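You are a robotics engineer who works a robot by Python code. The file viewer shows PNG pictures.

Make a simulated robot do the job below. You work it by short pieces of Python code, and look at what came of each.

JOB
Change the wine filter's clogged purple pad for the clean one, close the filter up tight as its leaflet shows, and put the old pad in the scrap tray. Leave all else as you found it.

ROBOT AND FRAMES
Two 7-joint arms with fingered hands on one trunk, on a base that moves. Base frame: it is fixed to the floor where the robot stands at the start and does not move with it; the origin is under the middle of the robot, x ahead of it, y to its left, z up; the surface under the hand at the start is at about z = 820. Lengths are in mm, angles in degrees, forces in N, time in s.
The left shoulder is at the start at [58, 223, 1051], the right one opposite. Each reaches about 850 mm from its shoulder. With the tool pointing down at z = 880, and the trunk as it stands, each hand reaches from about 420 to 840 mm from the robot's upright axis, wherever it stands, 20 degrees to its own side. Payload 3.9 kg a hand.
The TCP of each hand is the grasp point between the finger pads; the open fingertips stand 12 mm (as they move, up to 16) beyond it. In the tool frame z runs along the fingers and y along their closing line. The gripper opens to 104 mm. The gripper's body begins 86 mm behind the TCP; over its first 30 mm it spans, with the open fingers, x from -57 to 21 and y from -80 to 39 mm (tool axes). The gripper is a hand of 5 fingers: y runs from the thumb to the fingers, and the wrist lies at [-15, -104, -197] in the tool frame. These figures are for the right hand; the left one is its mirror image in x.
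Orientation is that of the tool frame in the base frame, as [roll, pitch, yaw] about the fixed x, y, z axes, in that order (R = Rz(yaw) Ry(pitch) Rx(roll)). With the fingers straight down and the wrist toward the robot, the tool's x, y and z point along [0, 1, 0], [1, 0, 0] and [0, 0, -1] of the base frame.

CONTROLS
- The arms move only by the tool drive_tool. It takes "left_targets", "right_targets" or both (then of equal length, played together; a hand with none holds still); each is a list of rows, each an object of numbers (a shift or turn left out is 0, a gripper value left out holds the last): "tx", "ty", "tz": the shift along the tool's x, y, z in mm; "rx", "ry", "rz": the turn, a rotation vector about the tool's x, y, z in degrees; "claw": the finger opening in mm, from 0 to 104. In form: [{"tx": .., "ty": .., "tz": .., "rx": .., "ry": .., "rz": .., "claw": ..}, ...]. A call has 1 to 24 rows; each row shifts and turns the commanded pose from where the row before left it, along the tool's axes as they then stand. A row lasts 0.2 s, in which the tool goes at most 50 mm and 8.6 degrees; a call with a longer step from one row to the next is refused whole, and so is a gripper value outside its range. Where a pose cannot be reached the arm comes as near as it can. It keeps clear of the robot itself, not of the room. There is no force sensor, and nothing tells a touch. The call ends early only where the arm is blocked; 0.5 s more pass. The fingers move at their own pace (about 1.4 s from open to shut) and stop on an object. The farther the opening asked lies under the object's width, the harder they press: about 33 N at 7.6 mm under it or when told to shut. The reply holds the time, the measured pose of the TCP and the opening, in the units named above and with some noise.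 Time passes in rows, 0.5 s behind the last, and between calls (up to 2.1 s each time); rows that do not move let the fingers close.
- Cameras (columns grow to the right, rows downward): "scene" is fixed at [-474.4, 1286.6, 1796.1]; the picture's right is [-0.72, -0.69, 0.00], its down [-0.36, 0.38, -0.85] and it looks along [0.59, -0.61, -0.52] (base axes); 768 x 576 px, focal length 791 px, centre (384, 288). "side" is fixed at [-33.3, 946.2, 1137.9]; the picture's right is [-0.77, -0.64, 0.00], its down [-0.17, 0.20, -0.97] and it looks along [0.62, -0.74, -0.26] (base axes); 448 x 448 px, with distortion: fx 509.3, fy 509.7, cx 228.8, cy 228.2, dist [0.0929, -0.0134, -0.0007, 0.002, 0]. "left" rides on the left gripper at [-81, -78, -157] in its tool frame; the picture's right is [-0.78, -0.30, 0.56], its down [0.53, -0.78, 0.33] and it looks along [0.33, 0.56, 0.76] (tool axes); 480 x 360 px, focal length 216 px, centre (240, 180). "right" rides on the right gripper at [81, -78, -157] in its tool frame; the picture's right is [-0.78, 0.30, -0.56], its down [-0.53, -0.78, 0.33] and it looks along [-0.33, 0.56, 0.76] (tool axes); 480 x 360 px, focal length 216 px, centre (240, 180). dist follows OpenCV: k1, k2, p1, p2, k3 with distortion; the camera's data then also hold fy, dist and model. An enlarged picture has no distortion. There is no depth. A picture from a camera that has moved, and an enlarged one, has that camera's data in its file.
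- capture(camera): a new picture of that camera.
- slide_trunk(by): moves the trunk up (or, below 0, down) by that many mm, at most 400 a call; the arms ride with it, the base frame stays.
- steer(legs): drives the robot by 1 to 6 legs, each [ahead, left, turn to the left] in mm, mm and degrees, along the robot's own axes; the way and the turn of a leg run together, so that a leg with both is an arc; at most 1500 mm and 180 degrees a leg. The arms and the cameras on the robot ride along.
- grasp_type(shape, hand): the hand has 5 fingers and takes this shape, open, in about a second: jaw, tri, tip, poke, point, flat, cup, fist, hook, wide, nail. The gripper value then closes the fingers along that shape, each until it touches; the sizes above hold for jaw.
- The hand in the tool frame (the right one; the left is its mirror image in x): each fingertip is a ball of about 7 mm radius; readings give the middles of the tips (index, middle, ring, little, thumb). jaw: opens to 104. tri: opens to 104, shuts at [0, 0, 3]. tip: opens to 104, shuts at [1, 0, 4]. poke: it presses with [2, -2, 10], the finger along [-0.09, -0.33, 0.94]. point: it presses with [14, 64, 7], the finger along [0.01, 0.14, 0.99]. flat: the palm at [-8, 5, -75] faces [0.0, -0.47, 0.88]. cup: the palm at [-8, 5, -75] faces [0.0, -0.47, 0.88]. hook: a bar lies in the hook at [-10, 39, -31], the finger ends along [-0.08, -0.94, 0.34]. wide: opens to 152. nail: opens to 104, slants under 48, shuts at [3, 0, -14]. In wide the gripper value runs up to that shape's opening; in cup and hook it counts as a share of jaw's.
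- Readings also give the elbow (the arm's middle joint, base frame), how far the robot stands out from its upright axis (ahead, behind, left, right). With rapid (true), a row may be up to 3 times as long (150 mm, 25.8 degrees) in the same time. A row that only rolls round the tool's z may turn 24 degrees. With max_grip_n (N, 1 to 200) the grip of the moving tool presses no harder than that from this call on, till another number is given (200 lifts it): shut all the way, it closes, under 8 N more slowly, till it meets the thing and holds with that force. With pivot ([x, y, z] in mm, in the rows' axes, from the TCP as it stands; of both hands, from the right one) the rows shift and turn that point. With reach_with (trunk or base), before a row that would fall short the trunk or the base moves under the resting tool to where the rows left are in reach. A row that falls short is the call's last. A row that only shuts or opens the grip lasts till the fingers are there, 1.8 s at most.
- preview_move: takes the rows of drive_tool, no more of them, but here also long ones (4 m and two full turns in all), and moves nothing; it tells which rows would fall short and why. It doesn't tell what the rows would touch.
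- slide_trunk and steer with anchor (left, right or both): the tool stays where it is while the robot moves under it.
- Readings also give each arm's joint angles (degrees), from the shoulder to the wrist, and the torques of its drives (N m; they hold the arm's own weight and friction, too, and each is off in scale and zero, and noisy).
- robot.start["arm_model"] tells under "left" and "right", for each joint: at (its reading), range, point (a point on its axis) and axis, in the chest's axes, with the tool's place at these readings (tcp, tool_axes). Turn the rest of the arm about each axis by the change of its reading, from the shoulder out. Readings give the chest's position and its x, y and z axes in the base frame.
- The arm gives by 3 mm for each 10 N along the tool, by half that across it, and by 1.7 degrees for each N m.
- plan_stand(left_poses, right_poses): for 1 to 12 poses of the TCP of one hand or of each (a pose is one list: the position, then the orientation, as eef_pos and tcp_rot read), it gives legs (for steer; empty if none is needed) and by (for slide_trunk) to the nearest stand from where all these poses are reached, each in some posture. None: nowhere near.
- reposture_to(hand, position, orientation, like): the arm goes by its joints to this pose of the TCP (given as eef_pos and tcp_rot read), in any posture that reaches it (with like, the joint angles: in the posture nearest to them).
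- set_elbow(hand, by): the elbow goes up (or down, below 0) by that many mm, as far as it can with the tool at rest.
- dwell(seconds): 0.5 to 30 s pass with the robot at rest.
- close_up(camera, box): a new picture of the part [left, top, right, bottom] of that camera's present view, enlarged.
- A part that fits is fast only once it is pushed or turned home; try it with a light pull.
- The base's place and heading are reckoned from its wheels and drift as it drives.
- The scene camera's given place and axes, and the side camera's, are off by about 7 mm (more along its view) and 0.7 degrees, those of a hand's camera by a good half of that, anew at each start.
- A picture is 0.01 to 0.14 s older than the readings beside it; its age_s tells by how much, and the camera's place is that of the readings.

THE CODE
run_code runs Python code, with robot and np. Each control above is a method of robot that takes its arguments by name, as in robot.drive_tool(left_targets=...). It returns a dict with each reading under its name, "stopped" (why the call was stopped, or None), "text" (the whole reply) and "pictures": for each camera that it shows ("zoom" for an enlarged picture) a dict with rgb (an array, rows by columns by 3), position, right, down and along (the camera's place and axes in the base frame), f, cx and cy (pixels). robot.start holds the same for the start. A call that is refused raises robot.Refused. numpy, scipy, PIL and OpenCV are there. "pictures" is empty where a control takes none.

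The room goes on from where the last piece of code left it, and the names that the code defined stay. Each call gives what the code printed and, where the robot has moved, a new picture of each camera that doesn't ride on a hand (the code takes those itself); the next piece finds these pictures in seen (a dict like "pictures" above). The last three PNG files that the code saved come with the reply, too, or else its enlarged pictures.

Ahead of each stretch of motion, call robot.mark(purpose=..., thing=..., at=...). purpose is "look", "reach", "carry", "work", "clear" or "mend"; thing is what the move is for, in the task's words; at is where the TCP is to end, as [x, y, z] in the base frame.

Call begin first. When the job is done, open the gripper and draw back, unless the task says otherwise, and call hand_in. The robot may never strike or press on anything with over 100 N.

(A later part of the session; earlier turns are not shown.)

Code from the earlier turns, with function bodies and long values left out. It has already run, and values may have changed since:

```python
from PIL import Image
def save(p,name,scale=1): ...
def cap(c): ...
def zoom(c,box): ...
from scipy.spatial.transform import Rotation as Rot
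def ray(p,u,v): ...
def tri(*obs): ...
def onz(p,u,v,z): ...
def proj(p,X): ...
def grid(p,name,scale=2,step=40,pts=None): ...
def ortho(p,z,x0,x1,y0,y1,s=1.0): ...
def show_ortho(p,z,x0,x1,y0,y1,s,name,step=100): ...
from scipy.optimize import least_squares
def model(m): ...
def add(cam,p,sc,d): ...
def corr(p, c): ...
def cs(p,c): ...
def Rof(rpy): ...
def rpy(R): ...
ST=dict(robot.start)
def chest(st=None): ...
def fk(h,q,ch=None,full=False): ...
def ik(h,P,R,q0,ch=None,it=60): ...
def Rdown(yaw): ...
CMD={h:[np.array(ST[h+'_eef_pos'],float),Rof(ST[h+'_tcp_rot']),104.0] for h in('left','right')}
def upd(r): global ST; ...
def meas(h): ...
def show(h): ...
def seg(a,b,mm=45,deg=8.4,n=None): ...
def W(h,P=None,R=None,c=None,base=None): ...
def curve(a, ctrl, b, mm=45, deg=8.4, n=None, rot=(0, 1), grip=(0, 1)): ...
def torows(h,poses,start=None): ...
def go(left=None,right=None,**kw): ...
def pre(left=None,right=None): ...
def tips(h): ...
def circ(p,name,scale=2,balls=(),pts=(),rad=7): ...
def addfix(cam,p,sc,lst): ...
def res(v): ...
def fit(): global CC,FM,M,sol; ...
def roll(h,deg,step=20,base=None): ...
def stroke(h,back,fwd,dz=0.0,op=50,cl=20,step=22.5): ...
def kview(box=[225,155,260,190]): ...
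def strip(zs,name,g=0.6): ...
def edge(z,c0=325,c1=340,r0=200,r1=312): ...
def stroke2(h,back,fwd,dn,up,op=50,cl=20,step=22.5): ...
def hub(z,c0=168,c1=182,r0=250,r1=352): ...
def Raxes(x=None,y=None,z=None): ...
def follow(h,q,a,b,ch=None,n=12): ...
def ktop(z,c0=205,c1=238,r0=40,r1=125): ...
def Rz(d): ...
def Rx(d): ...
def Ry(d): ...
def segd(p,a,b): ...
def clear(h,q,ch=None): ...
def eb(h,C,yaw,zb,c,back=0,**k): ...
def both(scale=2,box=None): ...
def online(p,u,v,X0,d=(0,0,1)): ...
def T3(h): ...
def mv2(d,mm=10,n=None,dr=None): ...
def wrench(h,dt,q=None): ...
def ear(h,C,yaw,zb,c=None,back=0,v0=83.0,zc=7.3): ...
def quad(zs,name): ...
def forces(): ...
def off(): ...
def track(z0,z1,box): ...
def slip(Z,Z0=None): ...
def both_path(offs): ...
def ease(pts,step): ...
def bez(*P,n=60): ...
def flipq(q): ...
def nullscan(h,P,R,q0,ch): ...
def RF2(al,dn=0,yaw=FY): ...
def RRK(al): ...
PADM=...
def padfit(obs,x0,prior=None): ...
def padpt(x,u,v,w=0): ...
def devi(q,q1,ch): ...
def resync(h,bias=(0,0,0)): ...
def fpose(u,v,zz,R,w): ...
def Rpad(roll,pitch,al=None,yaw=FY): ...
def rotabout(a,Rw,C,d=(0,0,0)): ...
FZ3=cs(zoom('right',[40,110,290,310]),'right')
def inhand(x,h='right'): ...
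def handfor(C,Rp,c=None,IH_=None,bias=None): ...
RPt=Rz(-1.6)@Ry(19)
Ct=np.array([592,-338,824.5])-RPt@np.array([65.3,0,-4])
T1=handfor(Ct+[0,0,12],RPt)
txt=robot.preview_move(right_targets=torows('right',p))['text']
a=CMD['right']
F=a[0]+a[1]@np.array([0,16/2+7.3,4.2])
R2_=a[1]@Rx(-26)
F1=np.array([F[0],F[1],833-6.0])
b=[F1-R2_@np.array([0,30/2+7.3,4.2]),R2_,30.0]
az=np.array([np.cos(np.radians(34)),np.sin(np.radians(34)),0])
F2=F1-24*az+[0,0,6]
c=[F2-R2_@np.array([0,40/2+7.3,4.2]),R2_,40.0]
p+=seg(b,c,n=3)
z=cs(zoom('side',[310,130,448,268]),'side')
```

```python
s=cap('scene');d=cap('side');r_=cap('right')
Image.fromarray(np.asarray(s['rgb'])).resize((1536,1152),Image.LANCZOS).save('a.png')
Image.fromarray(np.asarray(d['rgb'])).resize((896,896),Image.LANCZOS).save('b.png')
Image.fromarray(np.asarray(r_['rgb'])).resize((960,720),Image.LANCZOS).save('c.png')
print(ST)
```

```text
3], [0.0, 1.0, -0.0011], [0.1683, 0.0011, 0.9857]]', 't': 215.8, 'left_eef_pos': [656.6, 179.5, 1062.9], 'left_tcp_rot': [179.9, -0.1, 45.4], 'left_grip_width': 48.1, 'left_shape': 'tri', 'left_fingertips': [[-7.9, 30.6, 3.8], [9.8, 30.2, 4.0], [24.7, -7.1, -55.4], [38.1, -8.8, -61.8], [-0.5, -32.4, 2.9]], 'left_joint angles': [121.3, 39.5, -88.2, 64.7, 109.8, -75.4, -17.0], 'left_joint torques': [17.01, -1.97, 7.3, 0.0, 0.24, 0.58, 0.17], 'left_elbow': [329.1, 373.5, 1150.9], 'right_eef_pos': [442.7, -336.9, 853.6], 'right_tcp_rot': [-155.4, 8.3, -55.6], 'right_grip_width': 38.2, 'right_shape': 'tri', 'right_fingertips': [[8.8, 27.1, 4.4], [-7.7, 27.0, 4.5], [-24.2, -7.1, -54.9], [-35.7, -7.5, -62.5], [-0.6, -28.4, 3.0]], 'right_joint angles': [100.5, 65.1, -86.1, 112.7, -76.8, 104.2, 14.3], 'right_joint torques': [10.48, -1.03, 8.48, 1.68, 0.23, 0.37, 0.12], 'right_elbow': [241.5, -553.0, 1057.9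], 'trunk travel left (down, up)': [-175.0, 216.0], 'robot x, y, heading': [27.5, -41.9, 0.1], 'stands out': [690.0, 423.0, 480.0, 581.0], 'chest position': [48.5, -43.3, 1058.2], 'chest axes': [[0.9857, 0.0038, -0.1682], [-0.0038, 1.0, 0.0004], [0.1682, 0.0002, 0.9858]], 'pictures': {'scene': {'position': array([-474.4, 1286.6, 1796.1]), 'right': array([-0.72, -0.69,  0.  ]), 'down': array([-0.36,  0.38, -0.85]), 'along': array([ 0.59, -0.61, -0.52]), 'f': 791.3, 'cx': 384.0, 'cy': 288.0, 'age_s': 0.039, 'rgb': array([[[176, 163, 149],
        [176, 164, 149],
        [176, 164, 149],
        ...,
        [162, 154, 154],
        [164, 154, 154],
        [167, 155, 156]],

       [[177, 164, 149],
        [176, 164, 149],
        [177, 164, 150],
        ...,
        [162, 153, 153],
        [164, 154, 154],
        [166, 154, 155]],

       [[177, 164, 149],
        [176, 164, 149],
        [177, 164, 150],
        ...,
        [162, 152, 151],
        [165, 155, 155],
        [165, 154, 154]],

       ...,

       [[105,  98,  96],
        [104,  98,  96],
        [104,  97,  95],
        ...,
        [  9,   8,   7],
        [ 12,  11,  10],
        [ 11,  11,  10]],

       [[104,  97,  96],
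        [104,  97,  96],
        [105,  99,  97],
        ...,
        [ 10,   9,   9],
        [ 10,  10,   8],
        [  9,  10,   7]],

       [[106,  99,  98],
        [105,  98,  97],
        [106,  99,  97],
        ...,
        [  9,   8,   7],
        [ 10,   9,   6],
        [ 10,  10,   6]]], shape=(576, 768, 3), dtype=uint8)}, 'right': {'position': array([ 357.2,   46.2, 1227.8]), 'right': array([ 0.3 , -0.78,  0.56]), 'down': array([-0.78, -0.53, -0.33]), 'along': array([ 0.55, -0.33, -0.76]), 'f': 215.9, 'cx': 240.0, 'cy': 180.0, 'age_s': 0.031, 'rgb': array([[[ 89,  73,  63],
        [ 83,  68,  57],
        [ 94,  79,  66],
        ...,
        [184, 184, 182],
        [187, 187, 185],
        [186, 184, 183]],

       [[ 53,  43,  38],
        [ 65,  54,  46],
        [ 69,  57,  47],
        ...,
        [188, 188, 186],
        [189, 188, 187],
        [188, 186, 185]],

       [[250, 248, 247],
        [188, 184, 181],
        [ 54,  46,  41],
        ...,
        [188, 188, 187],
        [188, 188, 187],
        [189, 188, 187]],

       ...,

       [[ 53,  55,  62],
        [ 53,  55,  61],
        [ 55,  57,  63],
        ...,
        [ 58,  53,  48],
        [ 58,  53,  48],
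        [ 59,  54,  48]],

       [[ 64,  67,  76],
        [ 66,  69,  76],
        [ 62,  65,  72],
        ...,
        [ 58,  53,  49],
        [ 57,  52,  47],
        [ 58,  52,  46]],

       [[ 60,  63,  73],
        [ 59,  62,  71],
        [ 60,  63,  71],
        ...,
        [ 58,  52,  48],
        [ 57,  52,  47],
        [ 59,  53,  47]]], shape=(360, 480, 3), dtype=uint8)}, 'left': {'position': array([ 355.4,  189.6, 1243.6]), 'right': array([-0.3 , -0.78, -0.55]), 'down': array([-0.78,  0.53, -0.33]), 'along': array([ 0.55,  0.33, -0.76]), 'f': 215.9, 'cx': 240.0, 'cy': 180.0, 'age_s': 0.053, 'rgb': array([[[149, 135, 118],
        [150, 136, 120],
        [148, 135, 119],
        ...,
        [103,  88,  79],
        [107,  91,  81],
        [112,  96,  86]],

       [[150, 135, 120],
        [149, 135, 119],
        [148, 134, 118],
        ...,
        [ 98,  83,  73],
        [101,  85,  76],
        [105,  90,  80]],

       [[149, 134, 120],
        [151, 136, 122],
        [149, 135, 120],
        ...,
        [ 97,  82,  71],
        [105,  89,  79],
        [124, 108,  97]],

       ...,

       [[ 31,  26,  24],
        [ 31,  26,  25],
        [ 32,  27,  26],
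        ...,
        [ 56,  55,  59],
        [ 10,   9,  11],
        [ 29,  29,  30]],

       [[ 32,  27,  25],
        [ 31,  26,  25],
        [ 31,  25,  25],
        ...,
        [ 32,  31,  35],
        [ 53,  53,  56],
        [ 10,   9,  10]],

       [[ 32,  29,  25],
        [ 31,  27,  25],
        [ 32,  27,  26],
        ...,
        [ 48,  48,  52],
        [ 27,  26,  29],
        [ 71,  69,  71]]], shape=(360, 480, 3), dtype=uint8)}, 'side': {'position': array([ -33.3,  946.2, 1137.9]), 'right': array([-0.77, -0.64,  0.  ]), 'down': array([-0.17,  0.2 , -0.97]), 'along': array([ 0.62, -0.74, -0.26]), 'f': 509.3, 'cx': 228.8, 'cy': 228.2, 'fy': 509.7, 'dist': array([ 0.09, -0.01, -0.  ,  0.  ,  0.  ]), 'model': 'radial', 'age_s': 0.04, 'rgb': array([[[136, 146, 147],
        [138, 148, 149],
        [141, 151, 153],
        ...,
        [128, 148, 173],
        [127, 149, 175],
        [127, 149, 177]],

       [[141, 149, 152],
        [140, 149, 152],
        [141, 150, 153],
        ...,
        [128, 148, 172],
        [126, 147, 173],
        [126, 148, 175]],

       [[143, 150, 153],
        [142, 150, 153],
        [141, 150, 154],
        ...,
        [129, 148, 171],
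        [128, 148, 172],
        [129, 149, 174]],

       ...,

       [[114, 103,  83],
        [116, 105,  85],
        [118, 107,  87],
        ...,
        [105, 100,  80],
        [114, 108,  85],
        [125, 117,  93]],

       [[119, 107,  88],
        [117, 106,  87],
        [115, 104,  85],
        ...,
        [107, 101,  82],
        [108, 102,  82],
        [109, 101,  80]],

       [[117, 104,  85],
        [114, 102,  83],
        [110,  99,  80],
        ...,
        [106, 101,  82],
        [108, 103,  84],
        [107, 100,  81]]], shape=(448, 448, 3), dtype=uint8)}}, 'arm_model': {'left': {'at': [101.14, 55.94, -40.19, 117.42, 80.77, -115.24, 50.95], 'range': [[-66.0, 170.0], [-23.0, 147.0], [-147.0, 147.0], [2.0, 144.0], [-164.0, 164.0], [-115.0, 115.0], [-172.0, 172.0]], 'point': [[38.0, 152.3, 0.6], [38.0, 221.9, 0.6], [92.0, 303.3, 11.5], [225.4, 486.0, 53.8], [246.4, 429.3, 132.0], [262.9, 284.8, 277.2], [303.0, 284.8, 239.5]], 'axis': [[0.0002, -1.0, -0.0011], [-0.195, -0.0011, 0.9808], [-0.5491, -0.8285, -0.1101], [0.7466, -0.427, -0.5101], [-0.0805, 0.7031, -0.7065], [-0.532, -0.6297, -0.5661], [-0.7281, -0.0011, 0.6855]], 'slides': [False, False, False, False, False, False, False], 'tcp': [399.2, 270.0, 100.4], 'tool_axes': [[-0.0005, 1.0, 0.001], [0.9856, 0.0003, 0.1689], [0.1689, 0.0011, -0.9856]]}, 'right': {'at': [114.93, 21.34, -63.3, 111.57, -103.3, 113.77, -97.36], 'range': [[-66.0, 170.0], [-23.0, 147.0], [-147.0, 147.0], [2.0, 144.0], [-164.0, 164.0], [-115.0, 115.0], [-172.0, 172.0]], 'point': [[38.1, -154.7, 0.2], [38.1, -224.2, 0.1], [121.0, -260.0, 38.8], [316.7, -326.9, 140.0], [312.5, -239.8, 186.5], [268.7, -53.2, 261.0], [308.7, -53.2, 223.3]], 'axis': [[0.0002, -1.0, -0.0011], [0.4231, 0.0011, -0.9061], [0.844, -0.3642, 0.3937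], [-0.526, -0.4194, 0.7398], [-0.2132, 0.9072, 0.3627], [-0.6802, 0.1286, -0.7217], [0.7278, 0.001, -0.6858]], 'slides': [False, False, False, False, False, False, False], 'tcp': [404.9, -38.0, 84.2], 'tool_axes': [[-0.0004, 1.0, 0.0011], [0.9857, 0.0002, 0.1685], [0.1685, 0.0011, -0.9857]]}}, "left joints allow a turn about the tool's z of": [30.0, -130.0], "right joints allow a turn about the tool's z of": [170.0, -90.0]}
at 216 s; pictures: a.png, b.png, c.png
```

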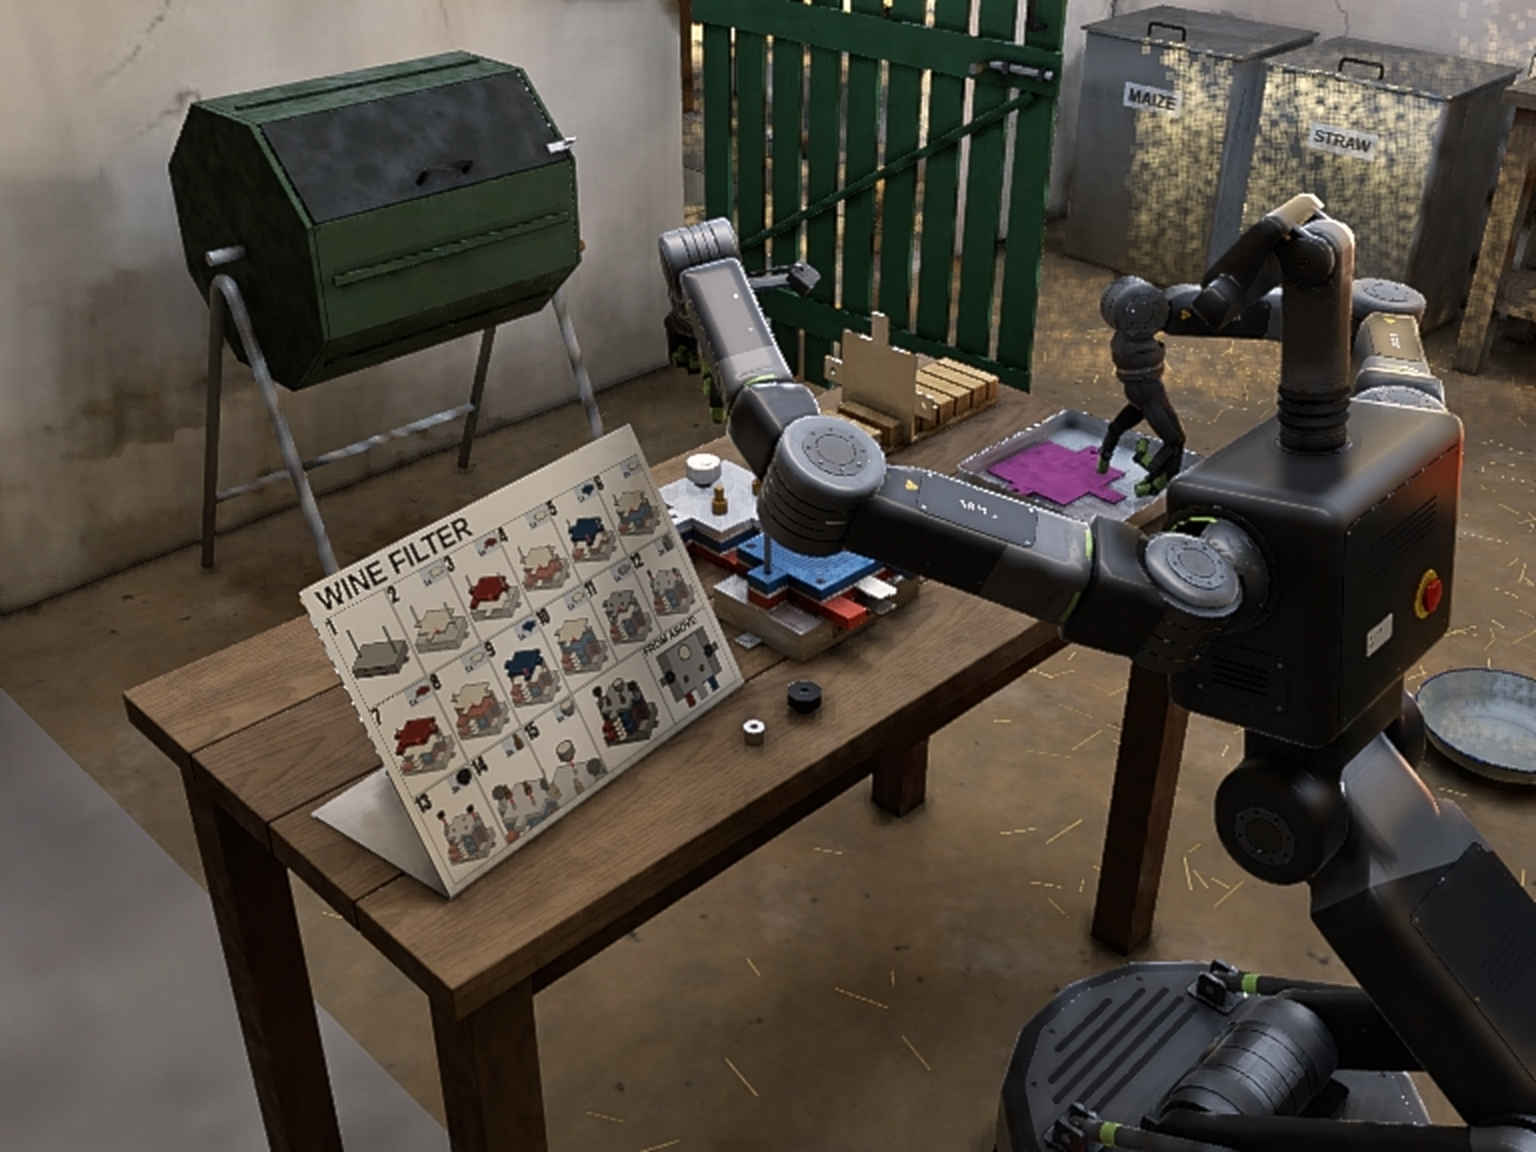

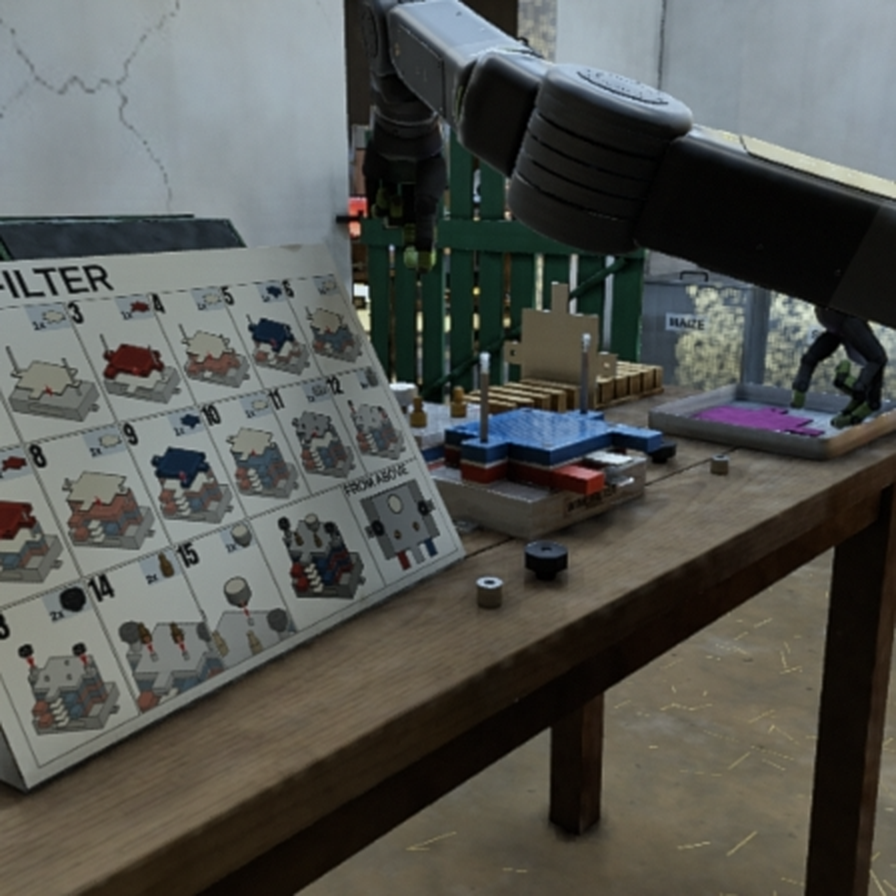

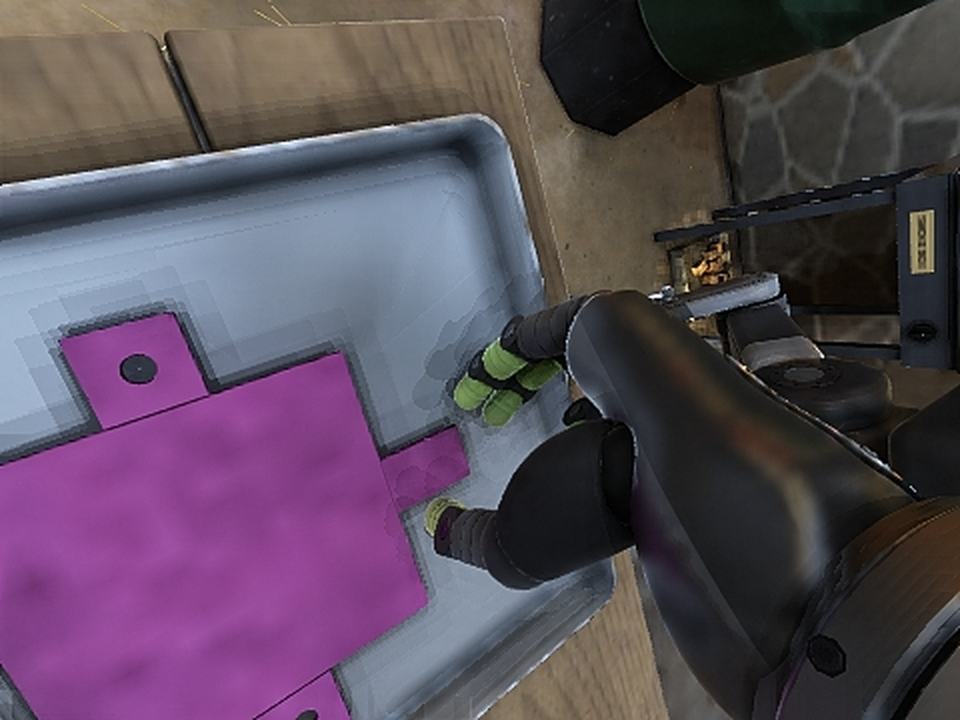

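```python
RK=RRK(35)
PIN=np.array([791,-259.5,981.0])
pregr=[PIN-RK[:,2]*(3.5+42)-np.array([0,0,3.0]),RK,34.0]
a=CMD['right']
print(np.degrees(Rot.from_matrix(a[1].T@RK).magnitude()))
p0=[W('right',a[0]+[0,0,22])]
path=p0+curve(p0[-1],[p0[-1][0]+[10,0,130],pregr[0]-RK[:,2]*110+[-40,0,0]],pregr,mm=40,rot=(0.0,0.95))
q=np.array(ST['right_joint angles'])
for w in path:
    q,e=ik('right',w[0],w[1],q);print(w[0].round(0),q.round(0),round(e,1))
print(len(path));pre(right=path)
z1=zoom('scene',[400,145,490,235]);z2=zoom('side',[240,130,320,210])
save(z1,'a.png',1.5);save(z2,'b.png',2)
```

```text
118.93464583605129
[ 439. -339.  870.] [102.  65. -85. 112. -75. 106.  15.] 0.0
[ 444. -338.  898.] [104.  65. -83. 110. -70. 107.  21.] 0.0
[ 455. -335.  924.] [106.  64. -82. 106. -65. 107.  27.] 0.0
[ 470. -330.  948.] [108.  63. -80. 101. -62. 107.  33.] 0.0
[ 488. -324.  969.] [110.  61. -80.  97. -59. 105.  39.] 0.0
[ 508. -317.  988.] [111.  59. -79.  92. -57. 104.  45.] 0.0
[ 531. -310. 1005.] [112.  56. -79.  87. -56. 101.  51.] 0.0
[ 554. -303. 1019.] [113.  54. -79.  82. -56.  98.  57.] 0.0
[ 579. -295. 1030.] [113.  51. -79.  77. -56.  95.  62.] 0.0
[ 605. -288. 1040.] [114.  48. -79.  73. -57.  91.  67.] 0.0
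[ 632. -281. 1046.] [114.  45. -79.  68. -58.  87.  73.] 0.0
[ 660. -274. 1049.] [114.  43. -80.  64. -59.  83.  78.] 0.0
[ 688. -268. 1048.] [113.  40. -80.  60. -60.  78.  83.] 0.0
[ 715. -263. 1042.] [113.  37. -81.  56. -62.  73.  88.] 0.0
[ 742. -260. 1032.] [112.  35. -82.  52. -63.  67.  94.] 0.0
[ 765. -259. 1015.] [110.  30. -82.  45. -63.  66.  91.] 0.0
16
every row is in reach
right fingertips at the last pose, as now bent (base frame): [[762.0, -228.0, 1012.0], [776.0, -228.0, 1021.0], [755.0, -262.0, 1080.0], [760.0, -263.0, 1092.0], [768.0, -283.0, 1018.0]]
at 216 s; pictures: scene, side, a.png, b.png
```

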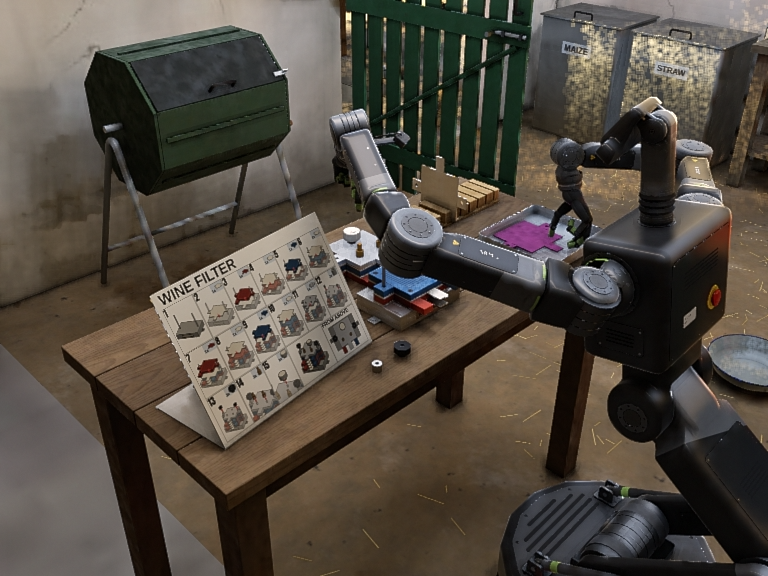

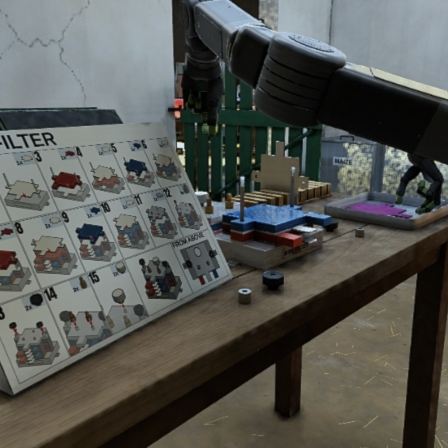

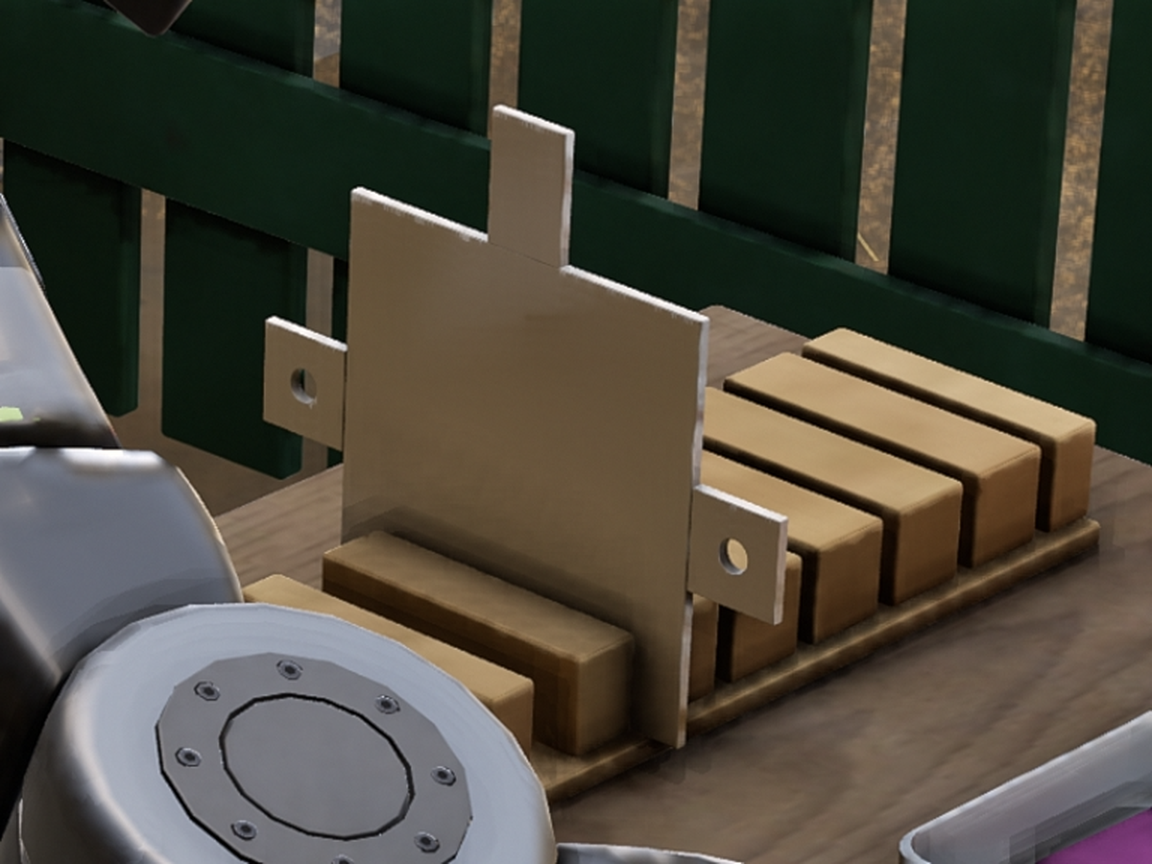

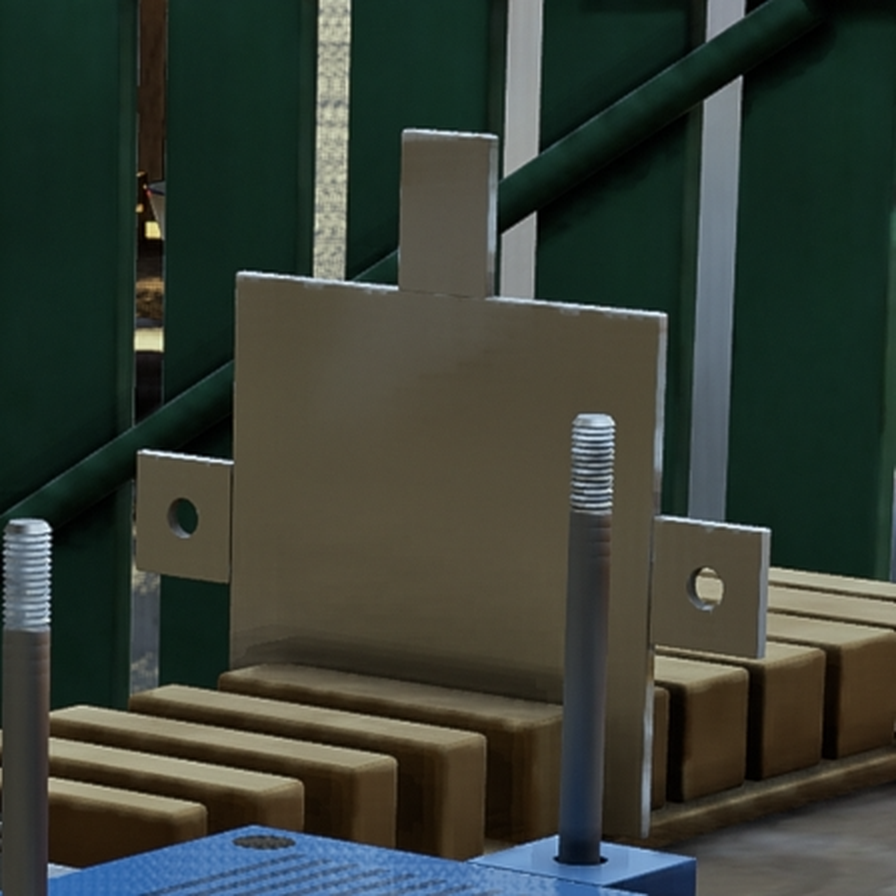

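```python
robot.mark(purpose='reach',thing='clean pad',at=[float(v) for v in PIN])
go(right=path)
r_=cap('right');zs=zoom('side',[240,110,340,210]);zc=zoom('scene',[395,125,505,235])
Ptab=[np.array([791+v,-259.5-0.0175*v,890.3-u]) for u,v in PADM.values()]
circ(cs(r_,'right'),'a.png',2,tips('right')[:2]+tips('right')[4:],Ptab)
circ(cs(zs,'side'),'b.png',2,tips('right')[:2]+tips('right')[4:],Ptab)
circ(cs(zc,'scene'),'c.png',1.5,tips('right')[:2]+tips('right')[4:],Ptab)
```

```text
right t 220.1 pos [ 766.5 -254.6 1021.2] rpy [-179.7, 35.1, 179.6] err [1.59 4.44 5.93] [-0.25 -0.1   0.43] w 35.1 q [111.1, 30.2, -82.7, 44.2, -62.6, 66.7, 91.0]
at 220 s; pictures: scene, side, a.png, b.png, c.png
```

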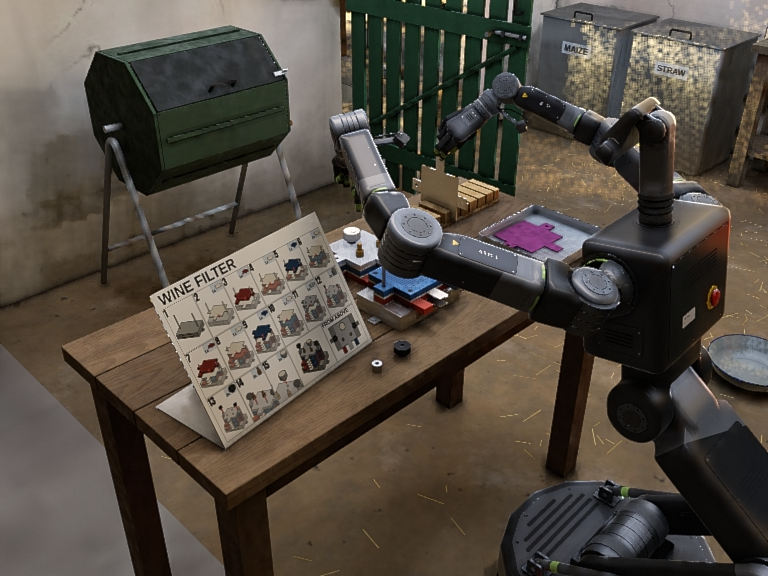

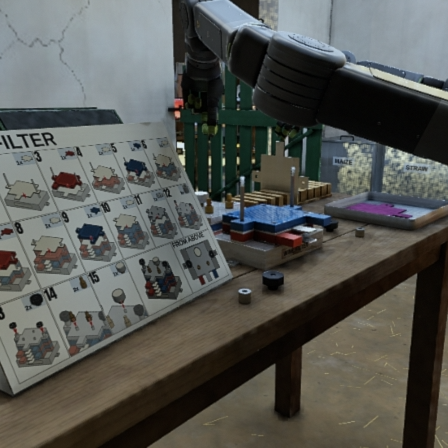

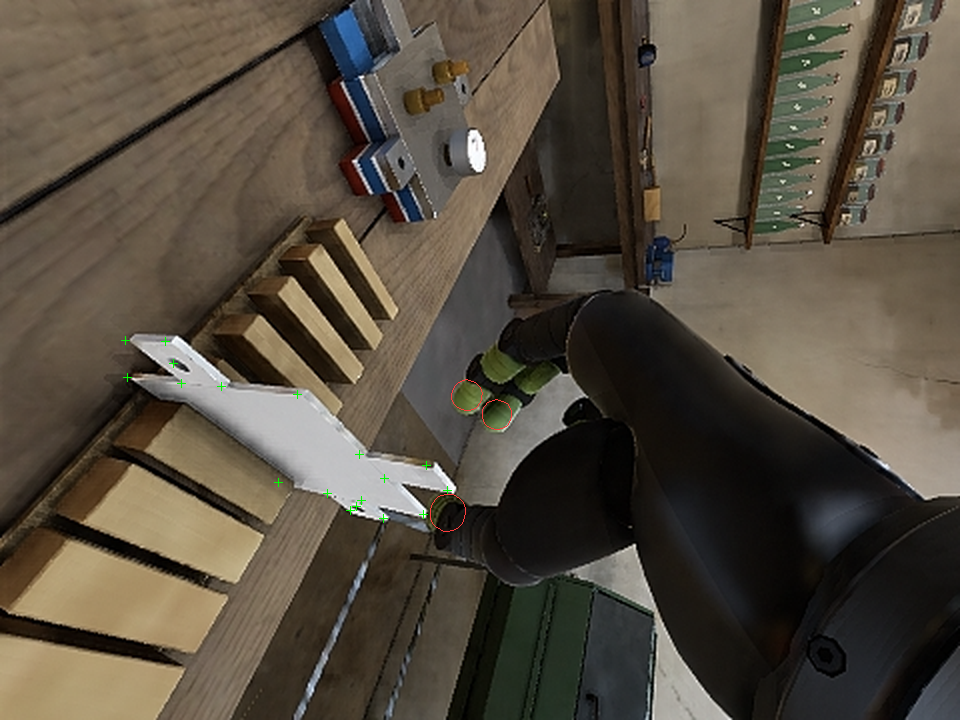

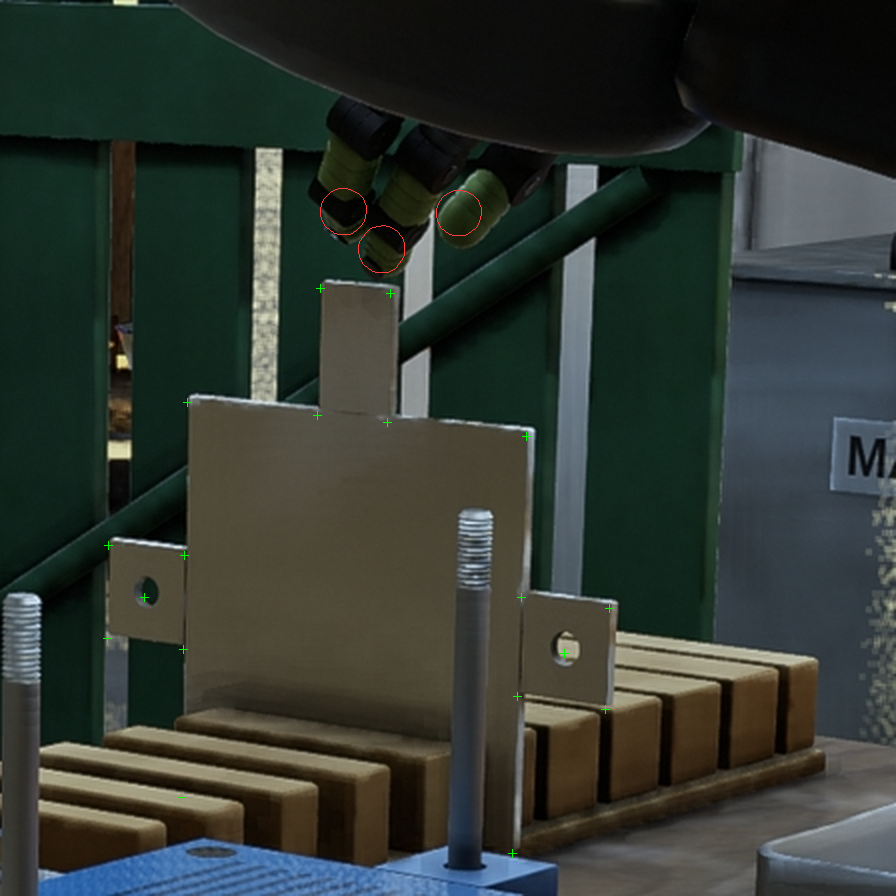

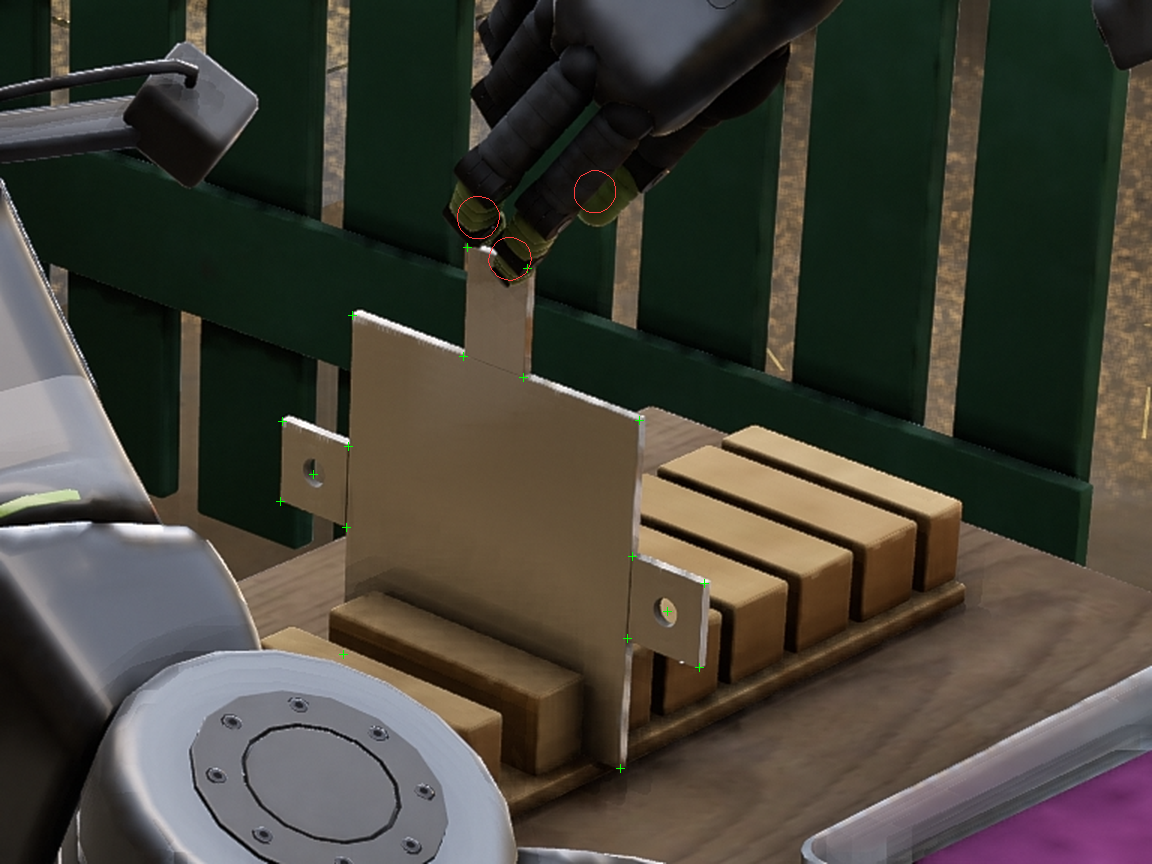

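```python
zr=zoom('right',[55,140,255,290]);print(np.asarray(zr['rgb']).shape)
circ(cs(zr,'right'),'a.png',2.5,tips('right')[:2]+tips('right')[4:],Ptab)
print(ST['right_fingertips'],ST['chest position'])
```

```text
(360, 480, 3)
[[9.7, 25.2, 4.1], [-8.2, 25.1, 3.8], [-24.2, -7.1, -54.9], [-35.7, -7.5, -62.5], [0.1, -26.3, 2.2]] [49.8, -41.8, 1056.1]
at 220 s; pictures: a.png
```

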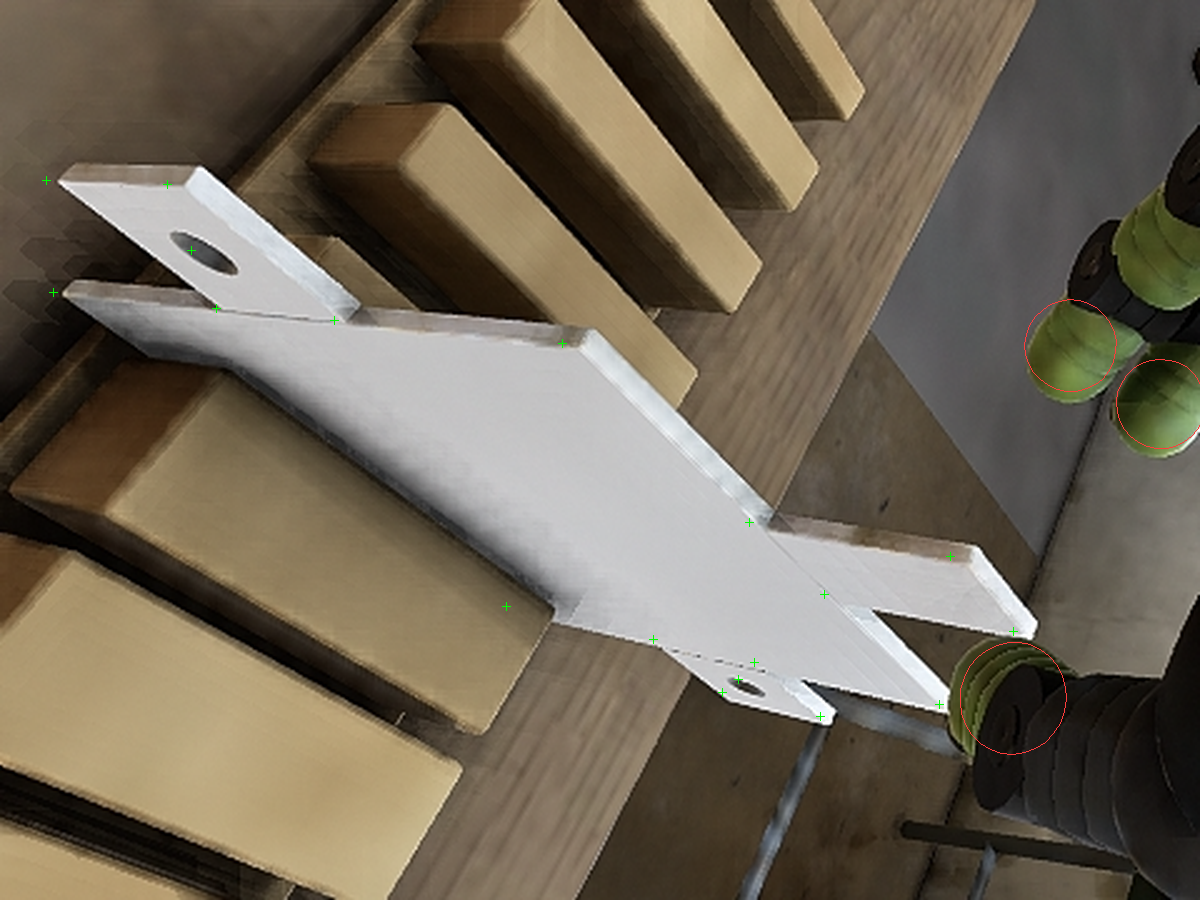

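```python
def padfit2(obs,C0,R0):
    def f(x):
        R=Rot.from_rotvec(np.radians(x[3:])).as_matrix()@R0;r=[]
        for p,sc,w,d in obs:
            for k,uv in d.items():
                X=x[:3]+R@np.r_[PADM[k],w];r+=list((proj(p,X)-np.array(uv)/sc)*((X-p['position'])@p['along'])/p['f'])
        return np.array(r)
    s=least_squares(f,np.r_[C0,0,0,0]);R=Rot.from_rotvec(np.radians(s.x[3:])).as_matrix()@R0
    print('rms',np.std(s.fun).round(2),'max',abs(s.fun).max().round(1),'C',s.x[:3],'rot',s.x[3:]);return s.x[:3],R
R0=np.array([[0,0,-1],[1,0,0],[0,-1,0]],float).T
oR=(cs(zr,'right'),2.5,2,dict(eRof=(60,184),eRon=(186,187),eRin=(344,321),nearR=(579,346),tabR0=(766,529),tabR1=(964,562),tabL1=(1025,639),farR=(64,295),hR=(205,253),hL=(746,686),nearL=(945,711),eLon=(826,724)))
oS=(cs(zs,'side'),2,-2,dict(tabL1=(322,284),tabR1=(393,289),nearL=(190,398),nearR=(528,432),eLon=(111,540),eRon=(611,603),hL=(146,591),hR=(565,648),eRof=(606,705),eLof=(109,635)))
for o in([oR],[oS],[oR,oS]):
    C,Rp=padfit2(o,[791,-259,890],R0);print('pinch',C+Rp@[-92,0,0])
```

```text
rms 0.28 max 0.7 C [ 791.76 -257.89  892.42] rot [-0.04  0.12 -1.46]
pinch [ 791.95 -257.83  984.42]
rms 0.21 max 0.5 C [ 791.57 -263.15  891.6 ] rot [ 0.21 -0.03 -1.14]
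pinch [ 791.53 -263.49  983.59]
rms 0.59 max 1.9 C [ 789.89 -258.55  893.13] rot [ 0.23  0.03 -1.58]
pinch [ 789.94 -258.92  985.13]
at 220 s; pictures: none, as the robot has not moved
```

```python
bias=meas('right')[0]-CMD['right'][0]
bias=np.array([1.3,4.0,5.6])
Rg=Rz(-0.8)@RK
PIN=np.array([791.5,-258.0,984.0])
g=[PIN-Rg[:,2]*3.5-bias,Rg,24.0]
robot.mark(purpose='reach',thing='clean pad',at=[float(v) for v in g[0]+bias])
path=seg(CMD['right'],g,n=3)
go(right=path)
zr=zoom('right',[150,150,290,255]);zs=zoom('side',[255,125,305,175])
circ(cs(zr,'right'),'a.png',2,tips('right')[:2]+tips('right')[4:])
circ(cs(zs,'side'),'b.png',1.5,tips('right')[:2]+tips('right')[4:])
```

```text
right t 221.3 pos [ 790.  -258.2  986.3] rpy [-179.8, 35.0, 179.0] err [1.81 3.74 5.03] [-0.16  0.    0.69] w 21.4 q [107.7, 25.4, -81.8, 34.2, -61.8, 66.3, 84.4]
at 221 s; pictures: scene, side, a.png, b.png
```

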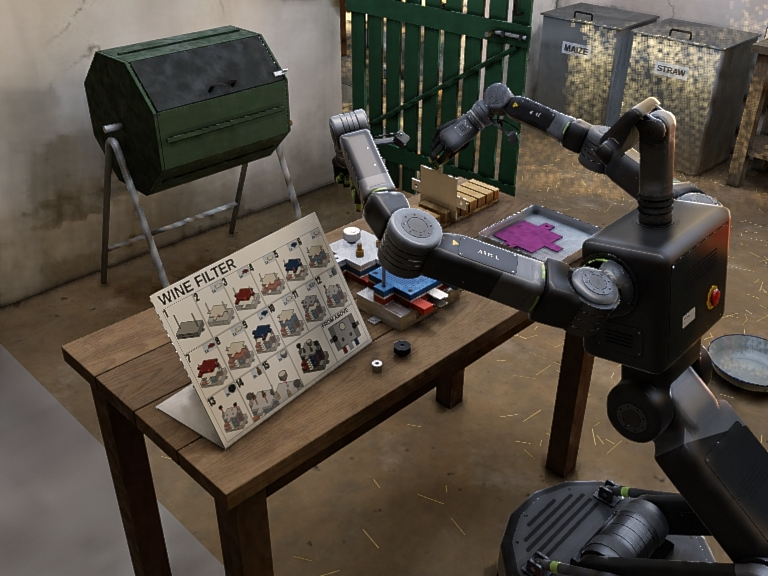

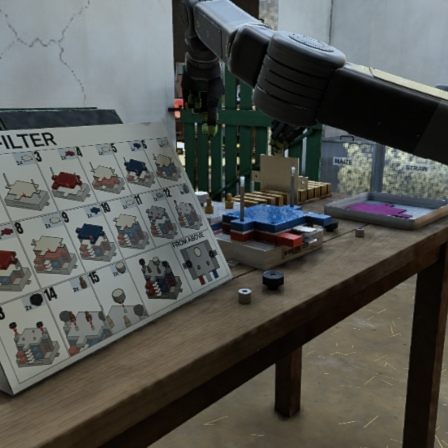

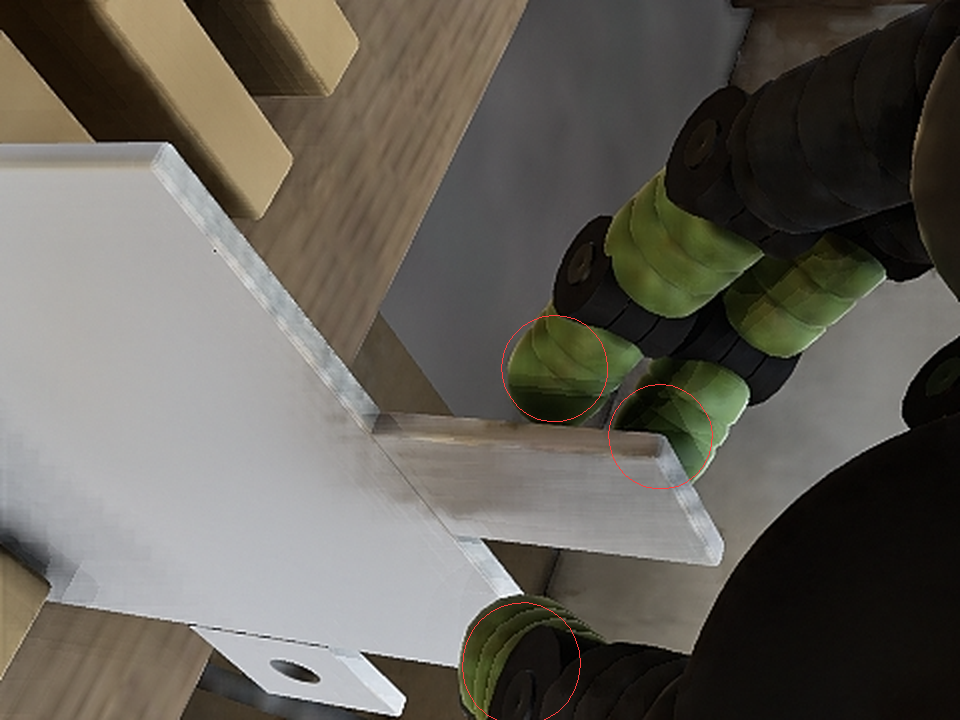

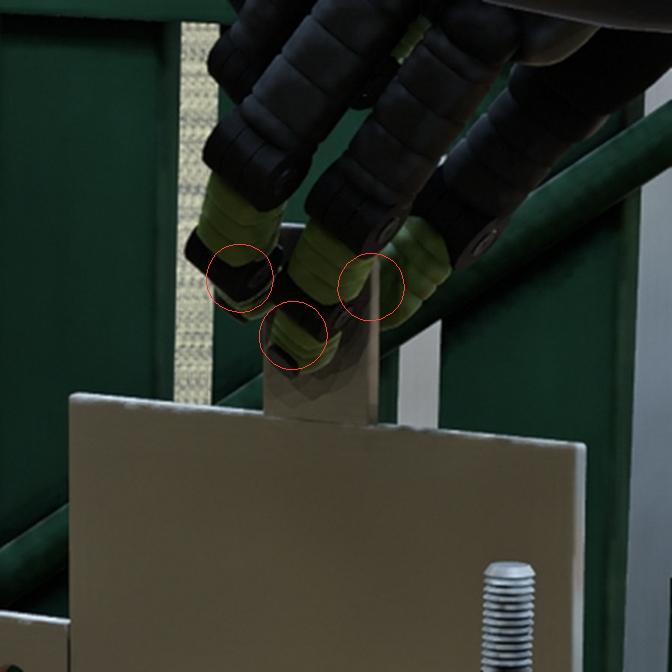

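```python
C,Rp=padfit2([oR],[791,-259,890],R0)
print([ (Rp.T@(t-C)).round(1) for t in tips('right')])
robot.mark(purpose='reach',thing='clean pad',at=[float(v) for v in meas('right')[0]])
go(right=[W('right',c=0)],max_grip_n=200)
print([ (Rp.T@(t-C)).round(1) for t in tips('right')])
zr=zoom('right',[40,110,290,310]);zs=zoom('side',[240,110,340,210])
circ(cs(zr,'right'),'a.png',2.5,tips('right')[:2]+tips('right')[4:],[C+Rp@[u,v,2] for u,v in PADM.values()])
circ(cs(zs,'side'),'b.png',2,tips('right')[:2]+tips('right')[4:])
```

```text
rms 0.28 max 0.7 C [ 791.76 -257.89  892.42] rot [-0.04  0.12 -1.46]
[array([-84.7,  -6.7, -18.4]), array([-95.5,   7.6, -18. ]), array([-152.7,  -13.7,    7.5]), array([-166. ,   -8. ,    8.8]), array([-91.2,   0.2,  18.6])]
right t 223.3 pos [ 789.4 -258.3  986.7] rpy [-179.9, 34.9, 178.8] err [1.21 3.64 5.43] [-0.08  0.1   0.54] w 0.1 q [107.8, 25.5, -81.8, 34.3, -61.7, 66.4, 84.6]
[array([-84.5,  -8. ,  -4.7]), array([-96.7,   4.6,  -4.2]), array([-158.6,  -17.4,    7.5]), array([-170.9,  -12.1,    7.2]), array([-92.4,  -0.8,   7. ])]
at 223 s; pictures: scene, side, a.png, b.png
```

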